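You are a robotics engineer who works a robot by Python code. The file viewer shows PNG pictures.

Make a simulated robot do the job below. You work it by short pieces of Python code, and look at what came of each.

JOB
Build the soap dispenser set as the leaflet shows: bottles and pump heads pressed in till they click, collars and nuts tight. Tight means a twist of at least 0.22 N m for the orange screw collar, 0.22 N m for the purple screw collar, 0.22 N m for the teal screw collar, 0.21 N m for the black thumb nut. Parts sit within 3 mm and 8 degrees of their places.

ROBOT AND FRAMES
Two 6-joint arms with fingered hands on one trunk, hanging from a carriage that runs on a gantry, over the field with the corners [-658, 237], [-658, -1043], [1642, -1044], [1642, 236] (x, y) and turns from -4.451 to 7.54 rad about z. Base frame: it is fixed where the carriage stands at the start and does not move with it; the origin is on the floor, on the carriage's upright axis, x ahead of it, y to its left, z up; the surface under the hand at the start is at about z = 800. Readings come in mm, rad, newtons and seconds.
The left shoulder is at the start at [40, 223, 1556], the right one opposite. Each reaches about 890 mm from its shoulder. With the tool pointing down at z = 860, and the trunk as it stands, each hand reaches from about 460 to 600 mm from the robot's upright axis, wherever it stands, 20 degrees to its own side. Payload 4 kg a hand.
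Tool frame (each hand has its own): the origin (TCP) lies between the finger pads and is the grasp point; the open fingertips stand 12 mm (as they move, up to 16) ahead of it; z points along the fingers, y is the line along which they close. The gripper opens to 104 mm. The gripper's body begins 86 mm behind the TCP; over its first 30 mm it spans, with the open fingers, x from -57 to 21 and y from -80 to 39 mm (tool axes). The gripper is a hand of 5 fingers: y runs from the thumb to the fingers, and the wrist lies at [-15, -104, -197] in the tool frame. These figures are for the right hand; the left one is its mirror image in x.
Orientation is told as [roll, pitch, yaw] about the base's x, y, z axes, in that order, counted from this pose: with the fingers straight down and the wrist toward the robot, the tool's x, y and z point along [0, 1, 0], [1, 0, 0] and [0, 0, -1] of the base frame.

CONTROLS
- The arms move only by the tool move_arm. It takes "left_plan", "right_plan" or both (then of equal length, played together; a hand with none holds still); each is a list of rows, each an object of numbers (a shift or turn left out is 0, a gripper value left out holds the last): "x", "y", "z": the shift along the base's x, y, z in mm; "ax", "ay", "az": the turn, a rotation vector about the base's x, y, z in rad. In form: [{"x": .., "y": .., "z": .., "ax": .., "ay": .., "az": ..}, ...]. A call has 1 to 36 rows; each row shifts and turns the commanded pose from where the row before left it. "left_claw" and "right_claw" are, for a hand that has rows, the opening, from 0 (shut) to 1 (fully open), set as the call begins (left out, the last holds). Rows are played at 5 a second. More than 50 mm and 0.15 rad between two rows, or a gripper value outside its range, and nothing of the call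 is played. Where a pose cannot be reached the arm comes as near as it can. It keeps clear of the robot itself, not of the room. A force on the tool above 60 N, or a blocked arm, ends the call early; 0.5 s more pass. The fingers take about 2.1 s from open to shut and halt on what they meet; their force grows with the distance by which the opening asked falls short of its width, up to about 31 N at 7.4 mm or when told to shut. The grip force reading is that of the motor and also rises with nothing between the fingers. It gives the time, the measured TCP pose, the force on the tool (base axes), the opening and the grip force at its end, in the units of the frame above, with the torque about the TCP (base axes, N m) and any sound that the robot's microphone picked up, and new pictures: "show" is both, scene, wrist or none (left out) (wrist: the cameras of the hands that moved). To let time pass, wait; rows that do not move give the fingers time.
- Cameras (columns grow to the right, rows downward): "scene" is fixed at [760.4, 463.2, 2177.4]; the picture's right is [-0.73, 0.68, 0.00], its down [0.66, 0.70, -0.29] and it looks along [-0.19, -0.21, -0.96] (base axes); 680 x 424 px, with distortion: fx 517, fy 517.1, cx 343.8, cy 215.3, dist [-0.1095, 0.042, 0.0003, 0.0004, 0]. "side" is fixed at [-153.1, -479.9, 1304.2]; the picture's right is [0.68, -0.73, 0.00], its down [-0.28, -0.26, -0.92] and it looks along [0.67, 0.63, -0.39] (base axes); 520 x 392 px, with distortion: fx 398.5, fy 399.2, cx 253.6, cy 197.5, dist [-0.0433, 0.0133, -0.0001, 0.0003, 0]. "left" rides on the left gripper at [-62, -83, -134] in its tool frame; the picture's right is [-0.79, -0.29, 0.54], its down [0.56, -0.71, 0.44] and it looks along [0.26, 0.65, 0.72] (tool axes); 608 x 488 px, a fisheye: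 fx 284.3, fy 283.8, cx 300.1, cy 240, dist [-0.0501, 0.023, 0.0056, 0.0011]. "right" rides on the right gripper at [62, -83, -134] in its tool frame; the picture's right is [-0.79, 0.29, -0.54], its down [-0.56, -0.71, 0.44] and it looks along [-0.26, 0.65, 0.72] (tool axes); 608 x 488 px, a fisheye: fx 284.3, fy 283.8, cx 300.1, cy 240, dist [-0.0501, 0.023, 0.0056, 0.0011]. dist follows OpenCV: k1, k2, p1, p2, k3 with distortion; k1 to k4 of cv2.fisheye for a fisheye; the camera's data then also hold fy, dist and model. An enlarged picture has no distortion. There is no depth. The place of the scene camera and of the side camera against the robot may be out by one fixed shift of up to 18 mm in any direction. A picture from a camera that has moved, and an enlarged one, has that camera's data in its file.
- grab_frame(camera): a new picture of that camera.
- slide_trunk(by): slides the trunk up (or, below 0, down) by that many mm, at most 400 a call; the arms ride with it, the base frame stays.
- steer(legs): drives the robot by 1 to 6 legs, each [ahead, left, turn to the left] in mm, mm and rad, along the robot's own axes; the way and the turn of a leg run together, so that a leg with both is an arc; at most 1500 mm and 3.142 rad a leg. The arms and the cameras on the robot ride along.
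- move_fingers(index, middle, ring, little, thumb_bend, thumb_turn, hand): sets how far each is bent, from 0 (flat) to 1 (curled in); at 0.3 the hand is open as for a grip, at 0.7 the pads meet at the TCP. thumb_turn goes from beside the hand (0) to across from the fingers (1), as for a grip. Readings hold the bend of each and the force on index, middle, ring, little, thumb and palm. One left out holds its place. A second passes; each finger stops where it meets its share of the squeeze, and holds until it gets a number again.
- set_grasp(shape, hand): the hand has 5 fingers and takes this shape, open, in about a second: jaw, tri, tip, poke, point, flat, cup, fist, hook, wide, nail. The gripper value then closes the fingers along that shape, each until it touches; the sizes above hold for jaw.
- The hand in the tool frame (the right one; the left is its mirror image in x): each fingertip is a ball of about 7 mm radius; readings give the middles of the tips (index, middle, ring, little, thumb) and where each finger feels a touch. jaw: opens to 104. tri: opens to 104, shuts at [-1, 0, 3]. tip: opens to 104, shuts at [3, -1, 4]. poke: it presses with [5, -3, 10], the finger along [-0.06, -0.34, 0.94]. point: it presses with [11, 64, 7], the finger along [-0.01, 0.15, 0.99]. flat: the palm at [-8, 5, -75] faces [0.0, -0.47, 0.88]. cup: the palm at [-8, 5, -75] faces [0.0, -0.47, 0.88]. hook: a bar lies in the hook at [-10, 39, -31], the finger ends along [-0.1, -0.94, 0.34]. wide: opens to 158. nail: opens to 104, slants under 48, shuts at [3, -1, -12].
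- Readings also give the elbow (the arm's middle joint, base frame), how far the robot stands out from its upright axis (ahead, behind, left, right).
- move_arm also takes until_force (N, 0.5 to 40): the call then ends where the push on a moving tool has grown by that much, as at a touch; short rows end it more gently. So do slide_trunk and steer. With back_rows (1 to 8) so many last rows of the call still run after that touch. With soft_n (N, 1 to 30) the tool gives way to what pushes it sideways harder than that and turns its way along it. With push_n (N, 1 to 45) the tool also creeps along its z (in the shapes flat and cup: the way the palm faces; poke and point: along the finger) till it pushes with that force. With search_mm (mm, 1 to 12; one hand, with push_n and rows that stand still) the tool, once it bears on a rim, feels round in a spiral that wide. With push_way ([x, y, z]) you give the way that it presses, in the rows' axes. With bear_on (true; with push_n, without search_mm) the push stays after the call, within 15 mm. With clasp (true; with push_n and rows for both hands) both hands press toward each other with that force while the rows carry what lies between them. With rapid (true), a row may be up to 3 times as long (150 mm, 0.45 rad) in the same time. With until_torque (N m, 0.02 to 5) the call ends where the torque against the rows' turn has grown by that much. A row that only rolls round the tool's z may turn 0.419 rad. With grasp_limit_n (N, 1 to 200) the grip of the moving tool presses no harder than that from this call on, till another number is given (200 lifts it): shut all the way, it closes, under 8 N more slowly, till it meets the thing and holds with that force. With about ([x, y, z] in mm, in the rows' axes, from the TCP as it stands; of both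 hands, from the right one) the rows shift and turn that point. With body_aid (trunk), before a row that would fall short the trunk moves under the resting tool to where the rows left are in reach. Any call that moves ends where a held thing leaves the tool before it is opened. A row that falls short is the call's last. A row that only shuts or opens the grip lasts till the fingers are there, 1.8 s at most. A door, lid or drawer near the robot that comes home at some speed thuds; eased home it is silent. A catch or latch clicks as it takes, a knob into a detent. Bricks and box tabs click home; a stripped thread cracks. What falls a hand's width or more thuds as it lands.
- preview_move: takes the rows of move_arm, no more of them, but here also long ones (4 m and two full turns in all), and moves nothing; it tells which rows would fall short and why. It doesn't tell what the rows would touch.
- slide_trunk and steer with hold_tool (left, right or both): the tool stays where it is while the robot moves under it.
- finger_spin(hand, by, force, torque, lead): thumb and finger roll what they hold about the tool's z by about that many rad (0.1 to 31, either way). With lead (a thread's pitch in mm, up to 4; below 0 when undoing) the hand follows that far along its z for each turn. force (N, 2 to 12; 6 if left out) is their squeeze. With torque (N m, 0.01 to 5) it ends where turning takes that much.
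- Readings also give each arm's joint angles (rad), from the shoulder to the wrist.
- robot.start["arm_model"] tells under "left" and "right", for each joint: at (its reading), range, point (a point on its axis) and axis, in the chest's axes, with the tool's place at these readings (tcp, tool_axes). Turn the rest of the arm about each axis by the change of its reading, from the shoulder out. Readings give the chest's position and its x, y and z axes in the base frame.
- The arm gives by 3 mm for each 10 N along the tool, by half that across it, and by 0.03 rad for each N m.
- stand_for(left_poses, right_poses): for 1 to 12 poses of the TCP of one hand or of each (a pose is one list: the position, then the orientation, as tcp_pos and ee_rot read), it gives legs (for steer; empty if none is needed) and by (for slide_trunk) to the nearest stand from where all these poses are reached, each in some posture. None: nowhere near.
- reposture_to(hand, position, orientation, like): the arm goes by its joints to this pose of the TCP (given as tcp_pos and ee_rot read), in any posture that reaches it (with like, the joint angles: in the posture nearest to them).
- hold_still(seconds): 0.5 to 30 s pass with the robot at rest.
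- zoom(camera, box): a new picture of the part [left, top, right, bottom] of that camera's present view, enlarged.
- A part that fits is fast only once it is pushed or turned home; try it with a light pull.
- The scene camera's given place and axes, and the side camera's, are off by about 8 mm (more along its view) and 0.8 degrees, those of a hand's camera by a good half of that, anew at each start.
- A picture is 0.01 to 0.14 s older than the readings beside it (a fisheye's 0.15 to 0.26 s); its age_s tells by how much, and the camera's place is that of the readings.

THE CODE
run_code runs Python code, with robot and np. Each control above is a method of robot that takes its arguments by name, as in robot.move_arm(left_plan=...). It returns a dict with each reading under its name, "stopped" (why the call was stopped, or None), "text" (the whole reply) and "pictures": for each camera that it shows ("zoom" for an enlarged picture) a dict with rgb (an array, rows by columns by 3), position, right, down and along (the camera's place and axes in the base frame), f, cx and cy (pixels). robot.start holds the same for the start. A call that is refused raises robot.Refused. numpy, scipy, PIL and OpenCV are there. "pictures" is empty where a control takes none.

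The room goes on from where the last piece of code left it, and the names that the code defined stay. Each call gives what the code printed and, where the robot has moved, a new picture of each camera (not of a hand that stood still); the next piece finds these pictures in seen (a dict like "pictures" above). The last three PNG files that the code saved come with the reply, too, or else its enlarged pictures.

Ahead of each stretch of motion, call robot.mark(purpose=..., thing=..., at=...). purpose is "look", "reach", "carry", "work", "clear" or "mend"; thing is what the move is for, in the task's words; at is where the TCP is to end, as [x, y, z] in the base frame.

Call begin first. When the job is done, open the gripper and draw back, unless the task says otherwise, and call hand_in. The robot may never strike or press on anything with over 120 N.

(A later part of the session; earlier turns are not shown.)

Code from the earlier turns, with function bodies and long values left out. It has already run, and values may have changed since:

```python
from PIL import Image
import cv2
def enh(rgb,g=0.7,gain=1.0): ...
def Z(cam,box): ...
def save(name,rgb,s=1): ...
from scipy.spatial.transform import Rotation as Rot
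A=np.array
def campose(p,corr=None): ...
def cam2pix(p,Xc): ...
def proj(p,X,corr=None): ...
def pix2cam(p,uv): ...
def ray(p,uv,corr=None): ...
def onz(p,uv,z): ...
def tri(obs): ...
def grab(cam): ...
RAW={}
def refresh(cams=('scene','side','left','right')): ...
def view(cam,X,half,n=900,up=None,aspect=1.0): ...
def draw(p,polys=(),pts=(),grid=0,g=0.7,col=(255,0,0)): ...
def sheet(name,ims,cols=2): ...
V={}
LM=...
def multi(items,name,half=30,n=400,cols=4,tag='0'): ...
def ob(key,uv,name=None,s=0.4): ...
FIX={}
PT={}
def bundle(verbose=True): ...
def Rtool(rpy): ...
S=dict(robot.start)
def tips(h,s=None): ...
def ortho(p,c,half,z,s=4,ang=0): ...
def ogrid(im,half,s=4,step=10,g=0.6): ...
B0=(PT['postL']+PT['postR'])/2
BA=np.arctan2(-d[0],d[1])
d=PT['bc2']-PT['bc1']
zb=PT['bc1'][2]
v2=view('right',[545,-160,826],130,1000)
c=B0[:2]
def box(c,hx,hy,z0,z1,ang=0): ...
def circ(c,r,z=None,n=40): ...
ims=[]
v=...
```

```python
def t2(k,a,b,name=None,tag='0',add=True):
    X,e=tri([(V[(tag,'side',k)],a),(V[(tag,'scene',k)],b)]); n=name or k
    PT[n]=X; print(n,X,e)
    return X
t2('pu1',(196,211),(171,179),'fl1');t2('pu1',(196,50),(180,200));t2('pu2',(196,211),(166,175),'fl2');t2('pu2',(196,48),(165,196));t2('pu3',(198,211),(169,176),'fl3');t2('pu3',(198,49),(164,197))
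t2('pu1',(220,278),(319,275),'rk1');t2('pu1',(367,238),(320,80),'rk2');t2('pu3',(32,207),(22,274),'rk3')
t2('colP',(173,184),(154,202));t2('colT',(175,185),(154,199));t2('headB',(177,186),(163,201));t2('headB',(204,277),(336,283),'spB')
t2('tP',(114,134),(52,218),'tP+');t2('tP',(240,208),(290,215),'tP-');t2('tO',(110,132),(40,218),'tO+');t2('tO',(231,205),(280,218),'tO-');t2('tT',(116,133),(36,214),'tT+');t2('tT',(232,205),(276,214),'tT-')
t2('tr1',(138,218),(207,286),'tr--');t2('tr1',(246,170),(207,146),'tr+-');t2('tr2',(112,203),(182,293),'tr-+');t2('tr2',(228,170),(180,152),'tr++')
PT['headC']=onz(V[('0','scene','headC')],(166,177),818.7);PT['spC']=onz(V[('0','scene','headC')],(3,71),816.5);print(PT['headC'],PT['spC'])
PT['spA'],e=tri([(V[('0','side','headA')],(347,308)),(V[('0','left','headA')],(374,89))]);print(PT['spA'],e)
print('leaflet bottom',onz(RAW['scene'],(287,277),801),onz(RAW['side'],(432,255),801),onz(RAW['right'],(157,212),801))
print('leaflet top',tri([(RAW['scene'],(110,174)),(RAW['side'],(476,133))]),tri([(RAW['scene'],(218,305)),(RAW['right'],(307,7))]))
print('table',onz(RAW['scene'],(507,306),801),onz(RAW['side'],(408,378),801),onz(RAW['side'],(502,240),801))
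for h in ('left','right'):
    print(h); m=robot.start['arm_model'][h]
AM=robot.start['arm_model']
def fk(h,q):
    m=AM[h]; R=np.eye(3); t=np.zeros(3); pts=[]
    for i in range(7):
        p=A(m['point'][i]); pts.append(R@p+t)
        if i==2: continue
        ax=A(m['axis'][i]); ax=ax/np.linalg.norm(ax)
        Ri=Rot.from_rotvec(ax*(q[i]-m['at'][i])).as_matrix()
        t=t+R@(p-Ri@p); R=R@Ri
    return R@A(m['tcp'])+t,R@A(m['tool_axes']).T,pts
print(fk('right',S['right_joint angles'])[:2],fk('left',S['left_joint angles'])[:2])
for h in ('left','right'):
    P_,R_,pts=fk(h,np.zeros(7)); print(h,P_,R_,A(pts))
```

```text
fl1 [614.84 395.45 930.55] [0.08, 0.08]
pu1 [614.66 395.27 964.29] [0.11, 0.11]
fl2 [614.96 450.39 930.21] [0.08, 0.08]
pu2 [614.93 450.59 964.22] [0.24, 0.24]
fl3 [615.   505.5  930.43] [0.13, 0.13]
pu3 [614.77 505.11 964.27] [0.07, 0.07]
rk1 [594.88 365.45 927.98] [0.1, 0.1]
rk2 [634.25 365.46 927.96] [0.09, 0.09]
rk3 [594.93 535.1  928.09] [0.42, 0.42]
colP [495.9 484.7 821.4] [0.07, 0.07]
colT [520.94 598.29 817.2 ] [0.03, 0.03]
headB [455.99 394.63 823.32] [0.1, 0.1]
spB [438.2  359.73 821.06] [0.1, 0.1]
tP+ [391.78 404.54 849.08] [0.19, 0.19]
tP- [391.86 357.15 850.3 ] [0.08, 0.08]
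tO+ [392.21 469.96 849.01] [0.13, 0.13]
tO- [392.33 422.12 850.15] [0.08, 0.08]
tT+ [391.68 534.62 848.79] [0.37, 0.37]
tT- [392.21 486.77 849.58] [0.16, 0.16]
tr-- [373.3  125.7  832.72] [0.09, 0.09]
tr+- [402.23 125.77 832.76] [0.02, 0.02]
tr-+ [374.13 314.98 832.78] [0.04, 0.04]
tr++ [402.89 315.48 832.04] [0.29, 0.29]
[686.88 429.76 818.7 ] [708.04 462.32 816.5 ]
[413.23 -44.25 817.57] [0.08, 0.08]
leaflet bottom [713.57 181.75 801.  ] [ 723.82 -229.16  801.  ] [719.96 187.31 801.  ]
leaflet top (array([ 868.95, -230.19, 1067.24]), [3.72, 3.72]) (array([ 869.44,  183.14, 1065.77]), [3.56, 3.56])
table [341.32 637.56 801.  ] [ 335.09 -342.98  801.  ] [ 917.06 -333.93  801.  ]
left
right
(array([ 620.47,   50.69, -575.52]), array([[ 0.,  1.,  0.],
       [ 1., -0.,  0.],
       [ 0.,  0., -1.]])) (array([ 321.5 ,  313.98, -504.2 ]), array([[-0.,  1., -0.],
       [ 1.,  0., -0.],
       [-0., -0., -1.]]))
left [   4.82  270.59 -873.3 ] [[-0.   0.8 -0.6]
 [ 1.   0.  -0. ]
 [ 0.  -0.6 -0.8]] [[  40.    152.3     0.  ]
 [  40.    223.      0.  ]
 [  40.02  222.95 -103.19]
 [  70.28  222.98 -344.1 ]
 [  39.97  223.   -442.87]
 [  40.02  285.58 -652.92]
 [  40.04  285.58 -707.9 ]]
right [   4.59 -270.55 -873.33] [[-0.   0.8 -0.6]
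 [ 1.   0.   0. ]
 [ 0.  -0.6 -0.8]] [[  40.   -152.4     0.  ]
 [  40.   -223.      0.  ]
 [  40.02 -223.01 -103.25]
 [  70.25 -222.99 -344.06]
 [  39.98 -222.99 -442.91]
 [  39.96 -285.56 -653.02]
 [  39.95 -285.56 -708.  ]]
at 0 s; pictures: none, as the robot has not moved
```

```python
JI=[0,1,3,4,5,6]
_M={h:(A(AM[h]['point'],float),A([a/(np.linalg.norm(a) or 1) for a in A(AM[h]['axis'],float)]),A(AM[h]['at']),A(AM[h]['range']),A(AM[h]['tcp'],float),A(AM[h]['tool_axes'],float).T) for h in AM}
def rod(a,t):
    K=A([[0,-a[2],a[1]],[a[2],0,-a[0]],[-a[1],a[0],0]]); return np.eye(3)+np.sin(t)*K+(1-np.cos(t))*K@K
def fkj(h,q):
    pt,ax,at,rg,tcp,ta=_M[h]; R=np.eye(3); t=np.zeros(3); ps=[];as_=[]
    for i in JI:
        ps.append(R@pt[i]+t); as_.append(R@ax[i]); Ri=rod(ax[i],q[i]-at[i]); t=t+R@(pt[i]-Ri@pt[i]); R=R@Ri
    Pp=R@tcp+t; ps=A(ps); as_=A(as_)
    J=np.r_[np.cross(as_,Pp-ps).T/300,as_.T]
    return Pp,R@ta,J,ps
def ik(h,Pt,Rt,q0,it=40):
    q=A(q0,float).copy(); rg=_M[h][3]
    for k in range(it):
        Pp,R,J,_=fkj(h,q); e=np.r_[(Pt-Pp)/300,cv2.Rodrigues(Rt@R.T)[0].ravel()]
        n=np.linalg.norm(e)
        if n<1e-3: break
        dq=J.T@np.linalg.solve(J@J.T+(1e-4+0.02*n*n)*np.eye(6),e); m=np.abs(dq).max()
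        if m>0.4: dq*=0.4/m
        q[JI]+=dq; q=np.clip(q,rg[:,0],rg[:,1])
    mar=np.min(np.minimum(q-rg[:,0],rg[:,1]-q)[JI])
    return q,n<2e-3,mar,np.linalg.svd(J)[1][-1]
QL=A(S['left_joint angles']); QR=A(S['right_joint angles'])
def rmap(h,q0,dz,yaw,pitch=0):
    print(h,'dz',dz,'yaw',yaw)
    ys=np.arange(600,-301,-50) if h=='left' else np.arange(300,-601,-50)
    print('     ',' '.join('%4d'%y for y in ys))
    for x in range(750,249,-100):
        row=[]
        for y in ys:
            q,ok,mar,sv=ik(h,A([x,y,dz]),Rtool([0,pitch,yaw]),q0)
            row.append('%4.1f'%mar if ok else '   .')
        print('%4d '%x,' '.join(row))
for dz in (-650,-500,-400):
    rmap('left',QL,dz,0); rmap('right',QR,dz,0)
```

```text
left dz -650 yaw 0
       600  550  500  450  400  350  300  250  200  150  100   50    0  -50 -100 -150 -200 -250 -300
 750     .    .    .    .    .    .    .    .    .    .    .    .    .    .    .    .    .    .    .
 650     .    .    .    .    .    .    .    .    .    .    .    .    .    .    .    .    .    .    .
 550     .    .    .  0.6  0.6  0.5  0.5  0.4  0.3  0.2  0.1  0.1  0.0    .    .    .    .    .    .
 450     .  0.8  0.9  0.8  0.7  0.6  0.5  0.4  0.2  0.1  0.0    .    .    .    .    .    .    .    .
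 350   1.0  0.9  0.9  0.9  0.7  0.6  0.5  0.3  0.2  0.1    .    .    .    .    .    .    .    .    .
 250   0.7  0.6  0.6  0.6  0.6  0.6  0.5  0.3  0.2  0.0    .    .    .    .    .    .    .    .    .
right dz -650 yaw 0
       300  250  200  150  100   50    0  -50 -100 -150 -200 -250 -300 -350 -400 -450 -500 -550 -600
 750     .    .    .    .    .    .    .    .    .    .    .    .    .    .    .    .    .    .    .
 650     .    .    .    .    .    .    .    .    .    .    .    .    .    .    .    .    .    .    .
 550     .    .    .    .    .  0.1  0.1  0.0    .    .    .    .    .    .    .    .    .    .    .
 450     .    .    .    .    .    .  0.0    .    .    .    .    .    .    .    .    .    .    .    .
 350     .    .    .    .    .    .    .    .    .    .    .    .    .    .    .    .    .    .  1.0
 250     .    .    .    .    .    .    .    .    .    .    .    .    .    .    .    .    .  0.6  0.7
left dz -500 yaw 0
       600  550  500  450  400  350  300  250  200  150  100   50    0  -50 -100 -150 -200 -250 -300
 750     .    .    .    .    .    .    .    .    .    .    .    .    .    .    .    .    .    .    .
 650     .    .  0.5  0.7  0.6  0.6  0.5  0.4  0.3  0.2  0.1  0.0    .    .    .    .    .    .    .
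 550   0.9  1.0  0.9  0.8  0.7  0.6  0.5  0.3  0.2  0.1    .    .    .    .    .    .    .    .    .
 450   1.1  1.0  0.9  0.8  0.7  0.6  0.5  0.3  0.1    .    .    .    .    .    .    .    .    .    .
 350   0.5  0.5  0.5  0.5  0.5  0.4  0.4  0.3  0.1    .    .    .    .    .    .    .    .    .    .
 250     .    .    .    .  0.2  0.3  0.2  0.2    .    .    .    .    .    .    .    .    .    .    .
right dz -500 yaw 0
       300  250  200  150  100   50    0  -50 -100 -150 -200 -250 -300 -350 -400 -450 -500 -550 -600
 750     .    .    .    .    .    .    .    .    .    .    .    .    .    .    .    .    .    .    .
 650     .    .    .    .    .  0.1  0.1    .    .    .    .    .    .    .    .    .    .    .    .
 550     .    .    .    .    .    .    .    .    .    .    .    .    .    .    .    .    .    .    .
 450     .    .    .    .    .    .    .    .    .    .    .    .    .    .    .    .    .    .    .
 350     .    .    .    .    .    .    .    .    .    .    .    .    .    .    .    .    .    .    .
 250     .    .    .    .    .    .    .    .    .    .    .    .    .    .    .    .    .    .    .
left dz -400 yaw 0
       600  550  500  450  400  350  300  250  200  150  100   50    0  -50 -100 -150 -200 -250 -300
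 750     .    .    .    .    .  0.4  0.4  0.4  0.3  0.2  0.1    .    .    .    .    .    .    .    .
 650     .  0.8  0.9  0.8  0.7  0.6  0.5  0.4  0.2  0.1  0.0    .    .    .    .    .    .    .    .
 550   0.9  0.9  0.8  0.8  0.7  0.6  0.5  0.3  0.2  0.0    .    .    .    .    .    .    .    .    .
 450   0.9  0.7  0.6  0.5  0.4  0.4  0.4  0.3  0.1    .    .    .    .    .    .    .    .    .    .
 350     .    .    .    .    .  0.1  0.1  0.1    .    .    .    .    .    .    .    .    .    .    .
 250     .    .    .    .    .    .    .    .    .    .    .    .    .    .    .    .    .    .    .
right dz -400 yaw 0
       300  250  200  150  100   50    0  -50 -100 -150 -200 -250 -300 -350 -400 -450 -500 -550 -600
 750     .    .    .    .    .    .    .    .    .    .    .    .    .    .    .    .    .    .    .
 650     .    .    .    .    .  0.0    .    .    .    .    .    .    .    .    .    .    .    .    .
 550     .    .    .    .    .    .    .    .    .    .    .    .    .    .    .    .    .    .    .
 450     .    .    .    .    .    .    .    .    .    .    .    .    .    .    .    .    .    .  0.2
 350     .    .    .    .    .    .    .    .    .    .    .    .    .    .    .    .    .    .    .
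 250     .    .    .    .    .    .    .    .    .    .    .    .    .    .    .    .    .    .    .
at 0 s; pictures: none, as the robot has not moved
```

```python
import time
QR2=QL*A([1,1,1,1,-1,1,-1])
print(fk('right',QR2)[:2])
q,ok,mar,sv=ik('right',A([620,50,-575.]),Rtool([0,0,0]),A([0.7,-0.3,0,0.8,-0.5,-0.6,0.5])); print(q,ok,mar,sv)
def Rz(a): return rod(A([0,0,1.]),a)
def reach(h,st,X,Rw,q0=None):
    c=A([st[0],st[1],st[3]]); Rb=Rz(st[2])
    return ik(h,Rb.T@(A(X,float)-c),Rb.T@Rw,(QR2 if h=='right' else QL) if q0 is None else q0)
D=np.radians
tasks={'bO':([655,28,895],[-38,52]),'bT':([592,204,900],[-36,54]),'bP':([687,355,895],[-5,85]),'plate':([518,296,820],[0]),'nA':([382,-93,810],[0,40,-40]),'nB':([597,318,812],[0,40]),
'pu3':([615,505,945],[0,40,70]),'pu3u':([615,505,1070],[0,40,70]),'cO':([375,594,810],[0,40,70]),'cT':([521,598,810],[0,40,70]),'tT':([392,510,843],[90]),'hC':([687,430,812],[0,40,147]),
'plO':([501,-224,900],[-3]),'plT':([509,-88,900],[-3]),'plN':([498,-281,935],[0,-40]),'plU':([501,-224,1080],[0,-40]),'plTi':([543,-226,845],[87])}
res=[];t0=time.time()
for X in (0,100,200):
  for Y in (230,130):
    for H in (20,40,60):
      for Zc in (1300,1420):
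        st=(X,Y,D(H),Zc); row={}
        for k,(P_,ys) in tasks.items():
            best=0
            for y in ys:
                q,ok,mar,sv=reach('right',st,P_,Rtool([0,0,D(y)]))
                if ok: best=max(best,mar)
                if best>0.15: break
            row[k]=best
        print((X,Y,H,Zc),'fail:',[k for k in row if row[k]<0.08])
print(time.time()-t0)
for uv,z in [((545,100),850),((620,15),850),((640,200),850),((570,265),1050),((470,365),1050)]: print(uv,onz(RAW['scene'],uv,z))
print(tri([(RAW['scene'],(470,365)),(RAW['side'],(160,131))]))
```

```text
(array([ 322.97, -366.48, -485.94]), array([[-0.22,  0.97,  0.04],
       [ 0.9 ,  0.22, -0.39],
       [-0.39, -0.05, -0.92]]))
[ 0.83 -0.4   0.    0.03 -1.27 -0.44  1.32] False 0.0 0.011276284729094298
(0, 230, 20, 1300) fail: ['plate', 'pu3', 'pu3u', 'cO', 'cT', 'tT', 'hC', 'plO', 'plT', 'plN', 'plU', 'plTi']
(0, 230, 20, 1420) fail: ['plate', 'pu3', 'pu3u', 'cO', 'cT', 'tT', 'hC', 'plU', 'plTi']
(0, 230, 40, 1300) fail: ['nA', 'cO', 'tT', 'plO', 'plT', 'plN', 'plU', 'plTi']
(0, 230, 40, 1420) fail: ['cO', 'cT', 'tT', 'hC', 'plO', 'plT', 'plN', 'plU', 'plTi']
(0, 230, 60, 1300) fail: ['bO', 'nA', 'cO', 'plO', 'plT', 'plN', 'plU', 'plTi']
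(0, 230, 60, 1420) fail: ['bO', 'nA', 'plO', 'plT', 'plN', 'plU', 'plTi']
(0, 130, 20, 1300) fail: ['bP', 'plate', 'nB', 'pu3', 'pu3u', 'cO', 'cT', 'tT', 'hC', 'plO', 'plN', 'plU']
(0, 130, 20, 1420) fail: ['bP', 'plate', 'nB', 'pu3', 'pu3u', 'cO', 'cT', 'tT', 'hC', 'plU']
(0, 130, 40, 1300) fail: ['plate', 'cO', 'cT', 'tT', 'plO', 'plT', 'plN', 'plU', 'plTi']
(0, 130, 40, 1420) fail: ['cO', 'cT', 'tT', 'hC', 'plO', 'plN', 'plU', 'plTi']
(0, 130, 60, 1300) fail: ['bO', 'bT', 'nA', 'cO', 'plO', 'plT', 'plN', 'plU', 'plTi']
(0, 130, 60, 1420) fail: ['cT', 'plO', 'plT', 'plN', 'plU']
(100, 230, 20, 1300) fail: ['plate', 'nB', 'pu3', 'pu3u', 'cO', 'cT', 'tT', 'hC', 'plO', 'plT', 'plN', 'plU', 'plTi']
(100, 230, 20, 1420) fail: ['plate', 'nB', 'pu3', 'pu3u', 'cO', 'cT', 'tT', 'hC', 'plO', 'plN', 'plU']
(100, 230, 40, 1300) fail: ['plate', 'nA', 'pu3u', 'cO', 'cT', 'tT', 'plO', 'plT', 'plN', 'plU', 'plTi']
(100, 230, 40, 1420) fail: ['cO', 'cT', 'tT', 'plO', 'plT', 'plN', 'plU']
(100, 230, 60, 1300) fail: ['bO', 'bT', 'nA', 'pu3u', 'cO', 'tT', 'plO', 'plT', 'plN', 'plU', 'plTi']
(100, 230, 60, 1420) fail: ['bO', 'nA', 'cO', 'tT', 'plO', 'plT', 'plN', 'plU', 'plTi']
(100, 130, 20, 1300) fail: ['bT', 'bP', 'plate', 'nB', 'pu3', 'pu3u', 'cO', 'cT', 'tT', 'hC', 'plO', 'plT', 'plN', 'plU']
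(100, 130, 20, 1420) fail: ['bT', 'plate', 'nB', 'pu3', 'pu3u', 'cO', 'cT', 'tT', 'hC', 'plU']
(100, 130, 40, 1300) fail: ['plate', 'nA', 'pu3', 'pu3u', 'cO', 'cT', 'tT', 'plO', 'plT', 'plN', 'plU', 'plTi']
(100, 130, 40, 1420) fail: ['plate', 'pu3', 'pu3u', 'cO', 'cT', 'tT', 'plO', 'plN', 'plU']
(100, 130, 60, 1300) fail: ['bO', 'bT', 'plate', 'nA', 'cO', 'tT', 'plO', 'plT', 'plN', 'plU', 'plTi']
(100, 130, 60, 1420) fail: ['nA', 'cO', 'tT', 'plO', 'plT', 'plN', 'plU', 'plTi']
(200, 230, 20, 1300) fail: ['bT', 'bP', 'plate', 'nA', 'nB', 'pu3', 'pu3u', 'cO', 'cT', 'tT', 'hC', 'plO', 'plT', 'plN', 'plU', 'plTi']
(200, 230, 20, 1420) fail: ['plate', 'nB', 'pu3', 'pu3u', 'cO', 'cT', 'tT', 'hC', 'plO', 'plN', 'plU', 'plTi']
(200, 230, 40, 1300) fail: ['bO', 'bT', 'plate', 'nA', 'nB', 'pu3', 'pu3u', 'cO', 'cT', 'tT', 'plO', 'plT', 'plN', 'plU', 'plTi']
(200, 230, 40, 1420) fail: ['plate', 'nA', 'pu3', 'pu3u', 'cO', 'cT', 'tT', 'plO', 'plT', 'plN', 'plU', 'plTi']
(200, 230, 60, 1300) fail: ['bO', 'bT', 'plate', 'nA', 'pu3u', 'cO', 'cT', 'tT', 'plO', 'plT', 'plN', 'plU', 'plTi']
(200, 230, 60, 1420) fail: ['bO', 'plate', 'nA', 'cO', 'cT', 'tT', 'plO', 'plT', 'plN', 'plU', 'plTi']
(200, 130, 20, 1300) fail: ['bT', 'bP', 'plate', 'nA', 'nB', 'pu3', 'pu3u', 'cO', 'cT', 'tT', 'hC', 'plO', 'plT', 'plN', 'plU', 'plTi']
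(200, 130, 20, 1420) fail: ['bT', 'bP', 'plate', 'nB', 'pu3', 'pu3u', 'cO', 'cT', 'tT', 'hC', 'plO', 'plN', 'plU']
(200, 130, 40, 1300) fail: ['bT', 'plate', 'nA', 'nB', 'pu3', 'pu3u', 'cO', 'cT', 'tT', 'plO', 'plT', 'plN', 'plU', 'plTi']
(200, 130, 40, 1420) fail: ['plate', 'nA', 'nB', 'pu3', 'pu3u', 'cO', 'cT', 'tT', 'hC', 'plO', 'plT', 'plN', 'plU', 'plTi']
(200, 130, 60, 1300) fail: ['bO', 'bT', 'plate', 'nA', 'pu3u', 'cO', 'cT', 'tT', 'plO', 'plT', 'plN', 'plU', 'plTi']
(200, 130, 60, 1420) fail: ['plate', 'nA', 'cO', 'cT', 'tT', 'plO', 'plT', 'plN', 'plU', 'plTi']
14.308072328567505
(545, 100) [-168.04  313.91  850.  ]
(620, 15) [-584.49  283.01  850.  ]
(640, 200) [-132.03  696.71  850.  ]
(570, 265) [ 246.48  641.96 1050.  ]
(470, 365) [ 565.95  633.58 1050.  ]
(array([563.15, 637.61, 991.69]), [8.82, 8.82])
at 0 s; pictures: none, as the robot has not moved
```

```python
print(fk('right',QL)[:2])
QR2=QL.copy()
SEEDS=[QL,A([0.5,0.3,0,1.0,0,-0.5,0]),A([0.3,1.0,0,1.2,-0.8,-0.8,0.5]),A([0.3,1.0,0,1.2,0.8,-0.8,-0.5])]
def reach2(h,st,X,Rw):
    best=(None,False,0,0)
    for s0 in SEEDS[:2]:
        r=reach(h,st,X,Rw,s0)
        if r[1] and r[0][5]<-0.1: return r
    return best
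tasksL={'bO':([655,28,895],[-38]),'bT':([592,204,900],[-36,54]),'bP':([687,355,895],[-5,85]),'plate':([518,296,820],[0]),'nA':([382,-93,810],[-40,0,-80]),'nB':([597,318,812],[0,40]),
'pu3':([615,505,945],[0,40]),'pu3u':([615,505,1070],[0,40]),'cO':([375,594,810],[50,70]),'cT':([521,598,810],[50,70]),'tT':([392,510,843],[90]),'hC':([687,430,812],[0,40]),
'plO':([501,-224,900],[-3]),'plT':([509,-88,900],[-3]),'plN':([498,-281,935],[-40,0]),'plU':([501,-224,1080],[0,-40]),'plTi':([543,-226,845],[-93])}
def evalst(h,st,tasks):
    row={}
    for k,(P_,ys) in tasks.items():
        best=0
        for y in ys:
            q,ok,mar,sv=reach2(h,st,P_,Rtool([0,0,D(y)]))
            if ok: best=max(best,mar)
            if best>0.15: break
        row[k]=best
    return [k for k in row if row[k]<0.06]
t0=time.time(); out=[]
for X in (-120,-40,40):
  for Y in (-120,-40,40):
    for H in (-30,-45):
      for Zc in (1200,1300,1400):
        f=evalst('left',(X,Y,D(H),Zc),tasksL); out.append((len(f),(X,Y,H,Zc),f))
for o in sorted(out)[:14]: print(o)
print(time.time()-t0)
```

```text
(array([ 321.43, -313.92, -504.23]), array([[ 0.,  1., -0.],
       [ 1., -0.,  0.],
       [ 0., -0., -1.]]))
(4, (-120, -120, -30, 1300), ['bP', 'cT', 'tT', 'hC'])
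(4, (-120, -40, -30, 1400), ['bP', 'cT', 'hC', 'plTi'])
(4, (-120, 40, -45, 1400), ['pu3', 'pu3u', 'hC', 'plTi'])
(4, (-40, -40, -45, 1400), ['pu3', 'pu3u', 'cO', 'tT'])
(4, (-40, 40, -45, 1400), ['pu3', 'pu3u', 'cO', 'tT'])
(5, (-120, -120, -30, 1200), ['plate', 'cO', 'tT', 'hC', 'plU'])
(5, (-120, -40, -45, 1400), ['bP', 'pu3u', 'cT', 'tT', 'hC'])
(5, (-120, -40, -30, 1300), ['pu3u', 'cO', 'tT', 'hC', 'plO'])
(5, (-120, 40, -30, 1400), ['hC', 'plO', 'plN', 'plU', 'plTi'])
(5, (-40, -120, -30, 1400), ['pu3u', 'cT', 'hC', 'plO', 'plN'])
(5, (-40, -40, -30, 1400), ['pu3u', 'hC', 'plO', 'plN', 'plU'])
(6, (-120, -120, -30, 1400), ['bP', 'pu3', 'cO', 'cT', 'hC', 'plTi'])
(6, (-120, -40, -45, 1300), ['plate', 'pu3', 'pu3u', 'cO', 'tT', 'hC'])
(6, (-120, 40, -45, 1300), ['plate', 'pu3', 'pu3u', 'cO', 'cT', 'tT'])
35.98790502548218
at 0 s; pictures: none, as the robot has not moved
```

```python
def T2W(h,X,s=None):
    s=s or S
    return A(s[h+'_tcp_pos'])+A(X,float)@Rtool(s[h+'_ee_rot']).T
def sph(im,p,X,r,col=(255,0,0)):
    C,R=campose(p); q=proj(p,A(X,float)); rr=r/np.linalg.norm(X-C)*p['f']
    cv2.circle(im,(int(q[0]),int(q[1])),int(rr),col,1,cv2.LINE_AA)
ims=[]
HS=[((-62,-83,-134),6),((15,-71,-153),40),((15,-104,-197),48),((15,-47,-121),38),((15,-15,-95),36),((0,0,0),3),((-11,25,-85),14),((48,22,-90),14),((-5,-50,-75),20)]
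for cam in ('side','scene'):
    v=view(cam,T2W('left',[0,-60,-130]),190,850); im=draw(v,g=0.55)
    for X,r in HS: sph(im,v,T2W('left',X),r)
    for X in tips('left'): sph(im,v,X,7,(0,255,0))
    ims.append(im)
sheet('a.png',ims,2)
ims=[]
for cam in ('side','left'):
    v=view(cam,T2W('right',[0,-60,-130]),190,850); im=draw(v,g=0.55)
    for X,r in HS: sph(im,v,T2W('right',A(X)*[-1,1,1]),r)
    ims.append(im)
sheet('b.png',ims,2)
v=view('scene',[300,620,950],420,800,aspect=1.6,up=[0,1,0]); v2=view('side',[350,640,900],330,800,aspect=1.6)
pl=[[(0,637,990),(563,637,990)],[(340,637,801),(900,637,801)]]
V['w1']=v;V['w2']=v2
sheet('c.png',[draw(v,pl,grid=100),draw(v2,pl,grid=100)],1)
```

```text
at 0 s; pictures: a.png, b.png, c.png
```

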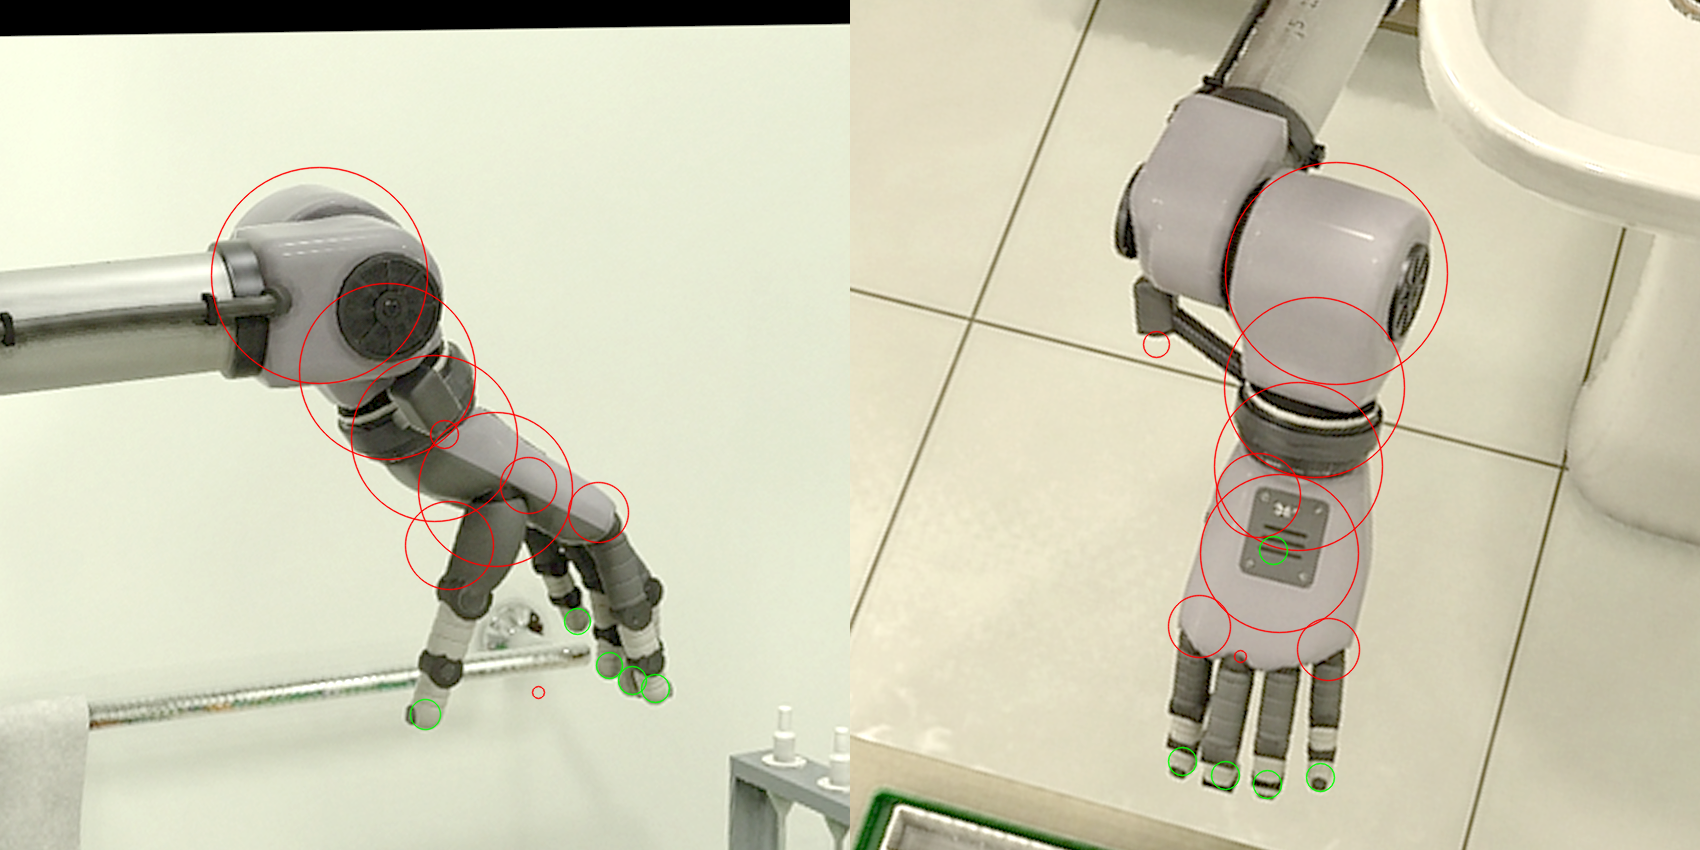

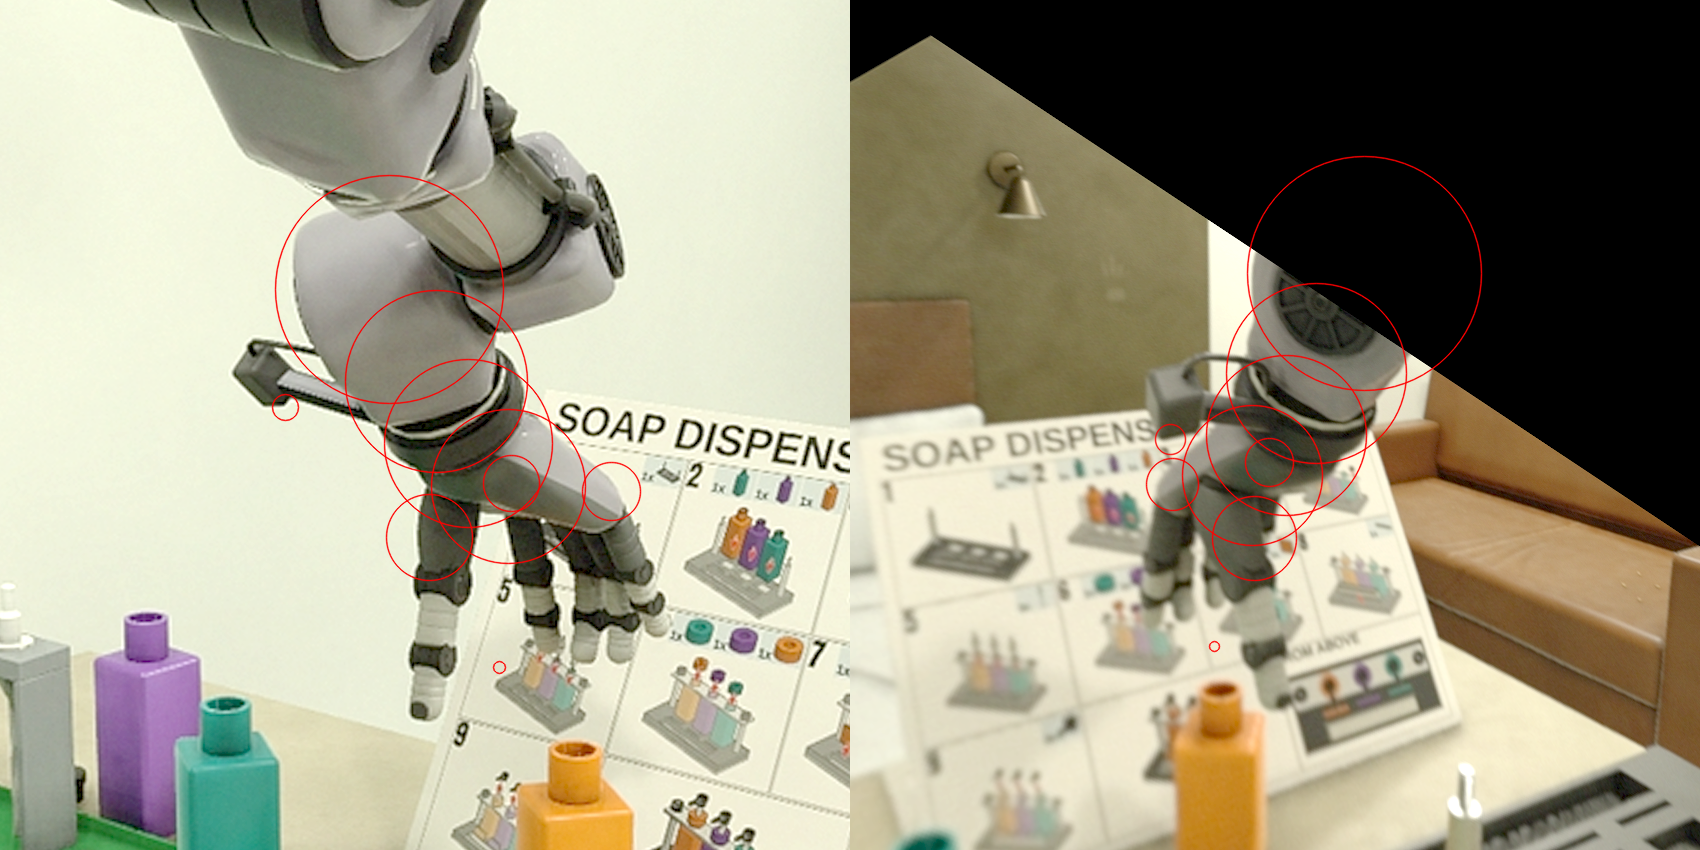

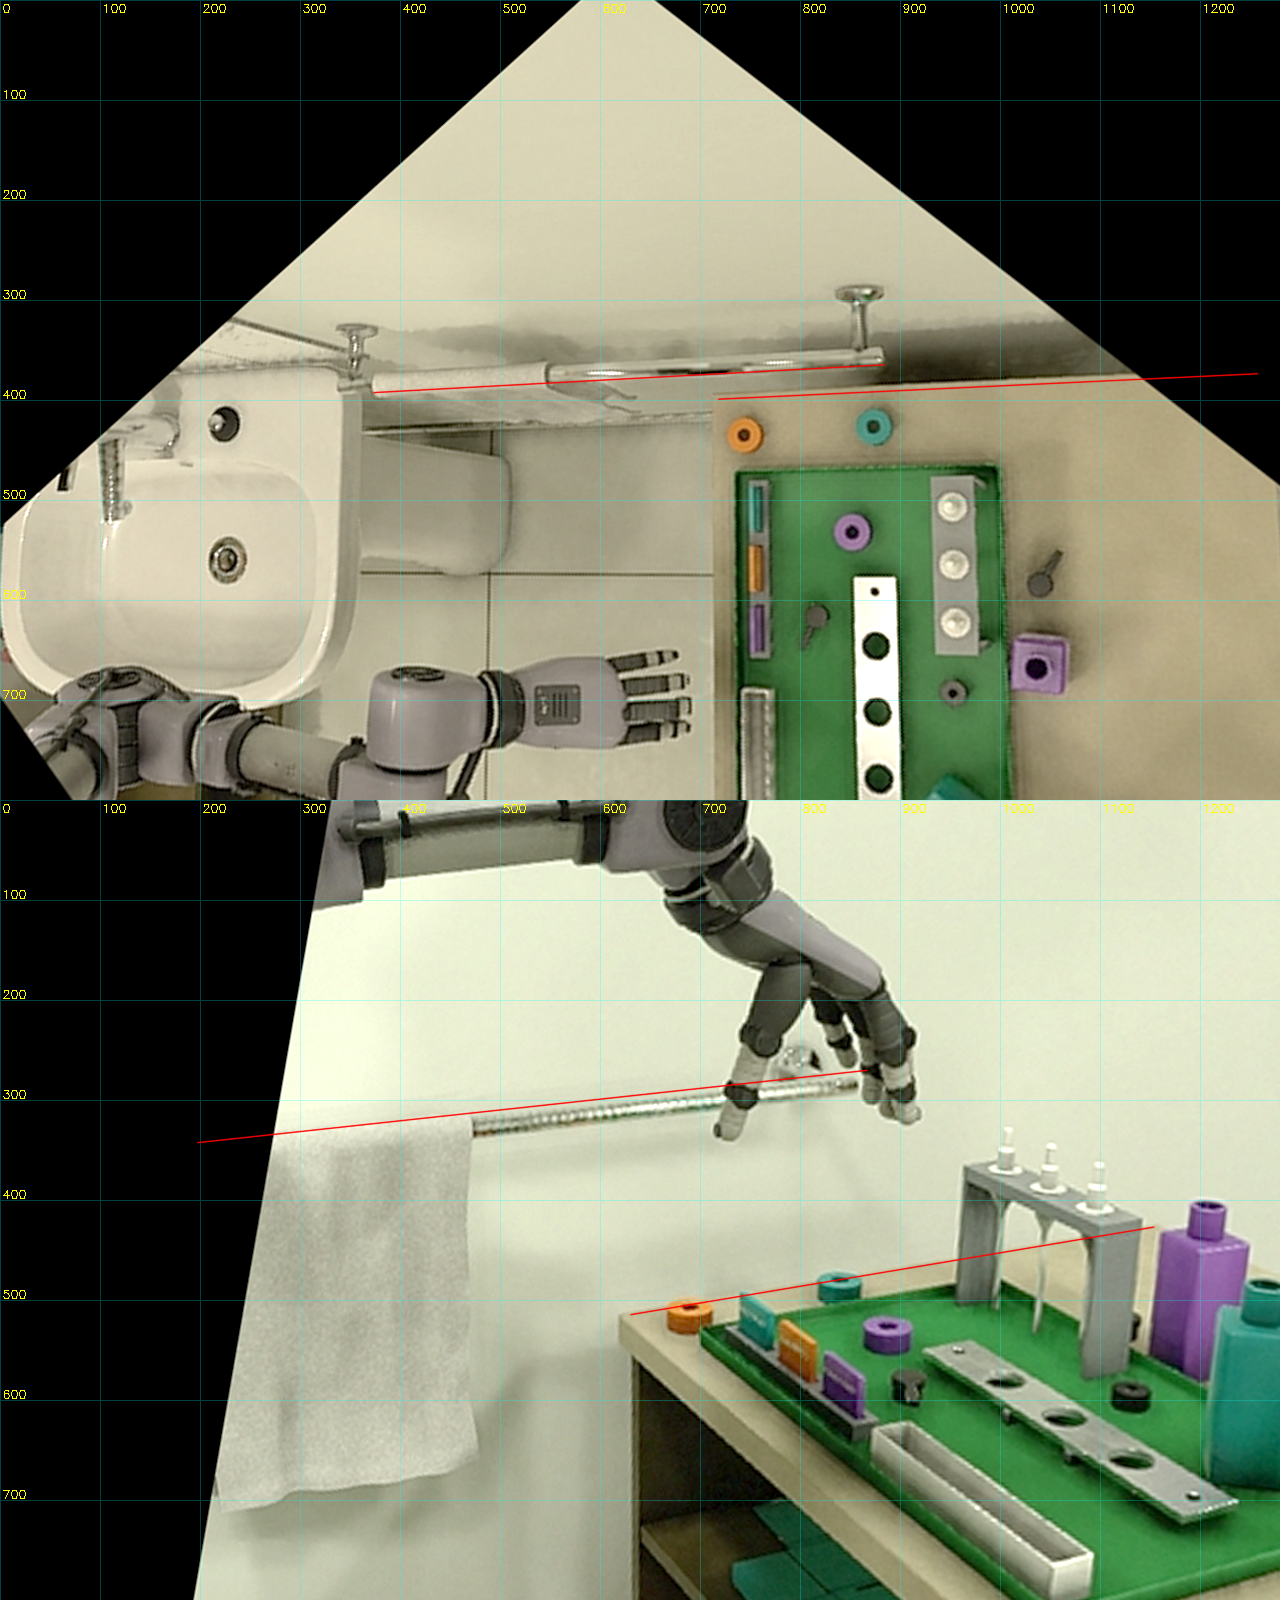

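```python
def Rw(yaw,tilt=0,pitch=0):
    """yaw about z (deg); tilt about the closing axis y; pitch about tool x"""
    return Rtool([0,0,D(yaw)])@rod(A([0,1.,0]),D(tilt))@rod(A([1.,0,0]),D(pitch))
print(Rw(-93,25)@A([0,0,-100]),Rw(-93,-25)@A([0,0,-100]))
def qual(h,r):
    q,ok,mar,sv=r
    if not ok: return -1
    return min(mar,-q[5]-0.1,q[3]-0.25)
TB={'bO':([655,28,895],[Rw(-38)]),'bT':([592,204,900],[Rw(-36)]),'bP':([687,355,895],[Rw(-5)]),'plate':([518,296,820],[Rw(0)]),'nA':([382,-93,810],[Rw(-50)]),'nB':([597,318,812],[Rw(0),Rw(25)]),
'plO':([501,-224,900],[Rw(-3)]),'plOu':([501,-224,1000],[Rw(-3)]),'plN':([498,-281,935],[Rw(-40)]),'plU':([501,-224,1080],[Rw(-40)]),'plTi':([543,-226,845],[Rw(-93,-25)]),'plTi2':([551,-90,845],[Rw(-93,-25)]),'plTr':([589,-160,828],[Rw(177)]),
'tray':([375,220,828],[Rw(0)]),'hB':([456,395,818],[Rw(0),Rw(40)]),'cP':([496,485,813],[Rw(20),Rw(50)]),'pu1u':([615,395,1070],[Rw(20)]),'pu3u':([615,505,1070],[Rw(30)]),'cO':([375,594,810],[Rw(70)]),'cT':([521,598,810],[Rw(60)]),'tT':([392,510,843],[Rw(90,-25)]),'tP':([392,380,843],[Rw(90,-25)]),'hC':([687,430,812],[Rw(20),Rw(-20)])}
def table(st):
    return [max(qual('left',reach2('left',st,P_,R_)) for R_ in Rs) for k,(P_,Rs) in TB.items()]
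print(' '*22,' '.join('%5s'%k[:5] for k in TB))
t0=time.time()
for st in [(0,-60,-45,1400),(0,-60,-45,1350),(-30,-60,-40,1370),(-30,-100,-35,1370),(0,-100,-40,1370),(30,-100,-45,1370),(30,-150,-40,1370),(0,-150,-35,1370),(-30,-150,-30,1370),(0,0,-50,1370),(-50,0,-45,1370),(40,-20,-55,1370),(100,-100,-60,1370),(150,-150,-70,1370),
   (0,-60,-10,1370),(0,-100,0,1370),(30,-100,10,1370),(30,-50,-10,1370),(30,-100,20,1370),(30,0,-20,1370),(30,0,0,1370),(0,-100,-20,1370)]:
    print('%-22s'%str(st),' '.join('%5.2f'%v if v>=-0.5 else '    .' for v in table((st[0],st[1],D(st[2]),st[3]))))
print(time.time()-t0)
```

```text
[-42.2    2.21  90.63] [42.2  -2.21 90.63]
                          bO    bT    bP plate    nA    nB   plO  plOu   plN   plU  plTi plTi2  plTr  tray    hB    cP  pu1u  pu3u    cO    cT    tT    tP    hC
(0, -60, -45, 1400)     0.60     .     .  0.04  0.35  0.34  0.11  0.03  0.13  0.19  0.55  0.54     .     .     .  0.05     .     .     .  0.16     .     .  0.15
(0, -60, -45, 1350)     0.57     .     .     .  0.33     .  0.07     .  0.10  0.11  0.45  0.52  0.05     .     .     .     .     .     .  0.05     .     .  0.12
(-30, -60, -40, 1370)   0.82     .  0.07  0.08  0.35  0.50  0.08  0.01  0.10  0.16  0.51  0.41     .     .     .  0.04     .     .     .  0.30     .     .  0.31
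(-30, -100, -35, 1370)  0.86     .  0.35  0.14  0.40  0.54  0.05     .  0.07  0.13  0.47  0.36     .     .     .  0.23     .     .  0.05     .     .     .     .
(0, -100, -40, 1370)    0.65     .     .     .  0.40  0.31  0.06     .  0.08  0.16  0.44  0.44     .     .     .     .     .     .     .  0.20     .     .  0.24
(30, -100, -45, 1370)   0.31     .     .     .  0.37  0.01  0.06     .  0.08  0.12  0.49  0.62     .     .     .     .     .     .     .  0.07     .     .  0.04
(30, -150, -40, 1370)   0.32     .     .     .  0.37  0.14  0.06     .  0.09  0.08  0.43  0.53     .     .     .     .     .     .     .     .     .     .  0.23
(0, -150, -35, 1370)    0.69     .  0.22     .  0.42  0.37  0.06     .  0.08  0.12  0.38  0.37     .     .     .  0.18     .     .  0.13     .     .     .     .
(-30, -150, -30, 1370)  0.89  0.16  0.58  0.10  0.49  0.50  0.05     .  0.07  0.15  0.43  0.31     .     .  0.15  0.36     .     .  0.26     .     .     .     .
(0, 0, -50, 1370)       0.66     .     .     .  0.24  0.12  0.10  0.04  0.13  0.17  0.55  0.59     .     .     .     .     .     .     .     .     .     .  0.14
(-50, 0, -45, 1370)     0.83     .     .  0.11  0.32  0.49  0.14  0.09  0.16  0.22     .  0.47     .  0.08     .     .     .     .     .  0.23     .     .  0.32
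(40, -20, -55, 1370)       .     .     .     .  0.21     .  0.10  0.01  0.13  0.16  0.62  0.83  0.01     .     .     .     .     .     .     .     .     .     .
(100, -100, -60, 1370)     .     .     .     .  0.14     .  0.06     .  0.10     .  0.67  0.36  0.12     .     .     .     .     .     .     .     .     .     .
(150, -150, -70, 1370)     .     .     .     .     .     .  0.03     .  0.06     .  0.23     .  0.47     .     .     .     .     .     .     .     .     .     .
(0, -60, -10, 1370)     0.36  0.78  0.76  0.77     .  0.73     .     .     .     .     .     .     .  0.49  0.87  0.83  0.58  0.72  0.71  0.49  0.55  0.69     .
(0, -100, 0, 1370)      0.26  0.63  0.10  0.71     .  0.68     .     .     .     .     .     .     .  0.57  0.81  0.76  0.56  0.71  0.78     .  0.85  0.72     .
(30, -100, 10, 1370)    0.08  0.42     .  0.53     .  0.51     .     .     .     .     .     .     .  0.41  0.81  0.70  0.55  0.71  0.79     .  0.84  0.55     .
(30, -50, -10, 1370)    0.32  0.77  0.90  0.77     .  0.74     .     .     .     .     .     .     .  0.44  0.77  0.85  0.60  0.80  0.56  0.71  0.44  0.60  0.41
(30, -100, 20, 1370)       .  0.23     .  0.34     .  0.30     .     .     .     .     .     .     .  0.23  0.59  0.54  0.39  0.47  0.57     .  0.64  0.37     .
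(30, 0, -20, 1370)      0.41  0.63  0.83  0.70     .  0.81     .     .     .     .     .  0.32     .  0.41  0.54  0.62     .     .  0.16  0.74  0.12  0.45  0.65
(30, 0, 0, 1370)        0.05  0.39  0.58  0.47     .  0.51     .     .     .     .     .     .     .  0.19  0.78  0.74  0.40  0.50  0.91  0.73  0.79  0.42  0.15
(0, -100, -20, 1370)    0.67  0.80  0.73  0.50  0.10  0.72     .     .     .     .     .  0.33     .  0.33  0.49  0.64     .     .  0.34  0.37     .  0.30     .
13.92556643486023
at 0 s; pictures: none, as the robot has not moved
```

```python
rng=np.random.default_rng(0)
def allsol(h,st,P_,R_,n=25):
    rg=_M[h][3]; sols=[]
    for i in range(n):
        q0=A([rng.uniform(-0.5,1.2),rng.uniform(-0.3,1.2),0,rng.uniform(0.4,2.2),rng.uniform(-2.5,2.5),rng.uniform(-1.5,1.5),rng.uniform(-2.5,2.5)])
        q,ok,mar,sv=reach(h,st,P_,R_,q0)
        if ok and not any(np.abs(q-s[0]).max()<0.1 for s in sols): sols.append((q,mar,sv))
    return sols
for st in [(0,-60,-45,1370),(-30,-200,-25,1370),(-60,-330,-10,1370)]:
    print(st); s_=(st[0],st[1],D(st[2]),st[3])
    for k in ['bO','bT','plate','plO','plOu','plN','plU','plTi']:
        print('  ',k,[(np.round(q[JI],2).tolist(),round(sv,2)) for q,m,sv in allsol('left',s_,TB[k][0],TB[k][1][0])])
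```

```text
(0, -60, -45, 1370)
   bO [([-0.42, 0.96, 1.8, 0.59, -0.7, 0.49], np.float64(0.23))]
   bT []
   plate []
   plO [([0.03, -0.31, 1.73, -0.73, -1.25, 0.71], np.float64(0.42)), ([0.02, 0.05, 1.95, 2.77, 1.48, -2.46], np.float64(0.38))]
   plOu [([0.15, -0.39, 1.94, -0.78, -1.49, 0.51], np.float64(0.39)), ([0.14, 0.07, 2.16, 2.78, 1.79, -2.57], np.float64(0.28))]
   plN [([0.12, -0.29, 1.83, -0.31, -1.3, 0.01], np.float64(0.43))]
   plU [([0.28, -0.22, 2.21, -0.27, -1.83, -0.08], np.float64(0.29)), ([0.28, 0.45, 2.19, -2.77, 1.79, -2.82], np.float64(0.29))]
   plTi [([0.41, 0.29, 1.17, 1.02, -1.52, -0.81], np.float64(0.29)), ([0.46, 0.39, 0.75, -2.0, 1.4, 1.96], np.float64(0.26))]
(-30, -200, -25, 1370)
   bO [([0.23, 0.76, 1.05, -1.96, 0.91, 2.37], np.float64(0.29)), ([0.19, 0.64, 1.43, 0.85, -1.04, -0.36], np.float64(0.34))]
   bT [([-0.31, 1.17, 1.44, 1.55, -0.62, -0.54], np.float64(0.19)), ([-0.21, 1.07, 0.99, -1.22, 0.74, 1.98], np.float64(0.21))]
   plate [([-0.6, 1.01, 1.37, 0.66, -0.27, 0.64], np.float64(0.12)), ([-0.54, 1.03, 1.02, -1.14, 0.24, 2.41], np.float64(0.12))]
   plO [([0.05, -0.34, 1.74, -0.56, -1.17, 0.35], np.float64(0.41))]
   plOu []
   plN [([0.15, -0.32, 1.82, -0.13, -1.35, -0.33], np.float64(0.43))]
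   plU [([0.34, -0.2, 2.15, -0.04, -1.87, -0.28], np.float64(0.29))]
   plTi [([0.76, 0.14, 0.62, 0.83, -1.6, -1.21], np.float64(0.1)), ([1.04, 0.13, 0.05, 0.81, -1.41, -1.43], np.float64(0.1))]
(-60, -330, -10, 1370)
   bO []
   bT []
   plate []
   plO [([0.16, -0.24, 1.66, -0.31, -1.18, 0.1], np.float64(0.44))]
   plOu [([0.27, -0.29, 1.86, -0.34, -1.47, 0.02], np.float64(0.42))]
   plN [([0.27, -0.22, 1.72, 0.1, -1.42, -0.51], np.float64(0.45)), ([0.27, 0.13, 1.61, -2.7, 1.31, 2.63], np.float64(0.45))]
   plU [([0.45, -0.06, 2.0, 0.25, -1.86, -0.37], np.float64(0.33)), ([0.46, 0.35, 1.81, -2.49, 1.64, 2.82], np.float64(0.43))]
   plTi []
at 0 s; pictures: none, as the robot has not moved
```

```python
TB['plT']=([509,-88,900],[Rw(-3)]);TB['plPl']=([505,-156,960],[Rw(-3)]);TB['plN2']=([512,-31,935],[Rw(-50)]);TB['hA']=([421,-6,812],[Rw(-30)]);TB['plH']=([501,-224,980],[Rw(-60)]);TB['plN']=([498,-281,935],[Rw(-55)]);TB['plU']=([501,-224,1080],[Rw(-50)])
def table(st,keys):
    return [max(qual('left',reach2('left',st,TB[k][0],R_)) for R_ in TB[k][1]) for k in keys]
kB=['bO','nA','hA','plO','plOu','plT','plPl','plN','plN2','plU','plH','plTi','plTi2','plTr']
kF=['bO','bT','bP','plate','nB','tray','hB','cP','pu1u','pu3u','cO','cT','tT','tP','hC']
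for keys,sts in ((kB,[(x,y,h,z) for z in (1380,) for (x,y) in ((0,0),(0,-60),(-50,-30),(40,-30),(40,40)) for h in (-55,-62,-70)]),(kF,[(x,y,h,z) for z in (1380,) for (x,y) in ((0,0),(0,-60),(40,-30),(40,40)) for h in (-5,-12)])):
    print(' '*22,' '.join('%5s'%k[:5] for k in keys))
    for st in sts: print('%-22s'%str(st),' '.join('%5.2f'%v if v>=-0.5 else '    .' for v in table((st[0],st[1],D(st[2]),st[3]),keys)))
```

```text
bO    nA    hA   plO  plOu   plT  plPl   plN  plN2   plU   plH  plTi plTi2  plTr
(0, 0, -55, 1380)       0.44  0.32  0.46  0.20  0.15  0.47  0.29  0.32  0.27  0.19  0.43  0.62  0.71  0.12
(0, 0, -62, 1380)          .  0.41  0.34  0.33  0.31  0.43  0.40  0.50     .  0.16  0.33  0.73  0.93  0.11
(0, 0, -70, 1380)          .  0.38  0.20  0.51  0.20  0.36  0.30  0.48     .     .  0.24  0.93  0.64  0.16
(0, -60, -55, 1380)        .  0.45  0.30  0.28  0.25  0.40  0.36  0.44     .  0.11  0.28  0.64  0.80  0.06
(0, -60, -62, 1380)        .  0.34  0.17  0.43  0.28  0.34  0.27  0.43     .     .  0.21  0.81  0.76  0.09
(0, -60, -70, 1380)        .  0.21  0.03  0.48  0.18  0.26  0.17  0.35     .     .     .  0.84  0.41  0.23
(-50, -30, -55, 1380)   0.31  0.54  0.44  0.37  0.36  0.53  0.45  0.52     .  0.27  0.46  0.60  0.64     .
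(-50, -30, -62, 1380)      .  0.47  0.29  0.52  0.28  0.46  0.39  0.60     .  0.17  0.37  0.69  0.81     .
(-50, -30, -70, 1380)      .  0.31  0.12  0.52  0.21  0.37  0.29  0.50     .     .     .  0.87  0.69  0.18
(40, -30, -55, 1380)       .  0.24  0.33  0.12  0.03  0.40  0.19  0.24  0.11  0.14  0.28  0.64  0.84  0.03
(40, -30, -62, 1380)       .  0.32  0.22  0.24  0.20  0.34  0.29  0.42     .  0.02  0.19  0.81  0.72  0.07
(40, -30, -70, 1380)       .  0.27  0.10  0.41  0.23  0.28  0.20  0.35     .     .  0.12  0.83  0.41  0.23
(40, 40, -55, 1380)     0.59  0.10  0.29  0.05     .  0.24  0.08  0.15  0.20  0.13  0.25  0.62  0.71  0.15
(40, 40, -62, 1380)        .  0.19  0.38  0.17  0.12  0.38  0.23  0.30  0.19  0.17  0.37  0.72  0.91  0.09
(40, 40, -70, 1380)        .  0.28  0.29  0.33  0.26  0.38  0.35  0.50     .  0.10  0.26  0.91  0.66  0.15
                          bO    bT    bP plate    nB  tray    hB    cP  pu1u  pu3u    cO    cT    tT    tP    hC
(0, 0, -5, 1380)        0.16  0.50  0.67  0.56  0.59  0.29  0.71  0.80  0.46  0.57  0.88  0.61  0.77  0.50     .
(0, 0, -12, 1380)       0.28  0.67  0.83  0.71  0.73  0.41  0.80  0.91  0.50  0.67  0.64  0.74  0.57  0.62  0.26
(0, -60, -5, 1380)      0.27  0.65  0.57  0.72  0.71  0.53  0.81  0.81  0.54  0.67  0.82  0.24  0.75  0.69     .
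(0, -60, -12, 1380)     0.40  0.83  0.77  0.72  0.75  0.52  0.83  0.79  0.65  0.81  0.66  0.45  0.48  0.65     .
(40, -30, -5, 1380)     0.18  0.59  0.76  0.66  0.67  0.40  0.76  0.87  0.46  0.61  0.73  0.71  0.61  0.60  0.33
(40, -30, -12, 1380)    0.31  0.74  0.88  0.74  0.72  0.45  0.71  0.85  0.55     .  0.47  0.72  0.39  0.56  0.57
(40, 40, -5, 1380)      0.05  0.39  0.62  0.45  0.51  0.10  0.71  0.74  0.36  0.47  0.73  0.88  0.66  0.36  0.54
(40, 40, -12, 1380)     0.16  0.56  0.78  0.59  0.65  0.20  0.68  0.88  0.40  0.62  0.50  0.88  0.48  0.46  0.66
at 0 s; pictures: none, as the robot has not moved
```

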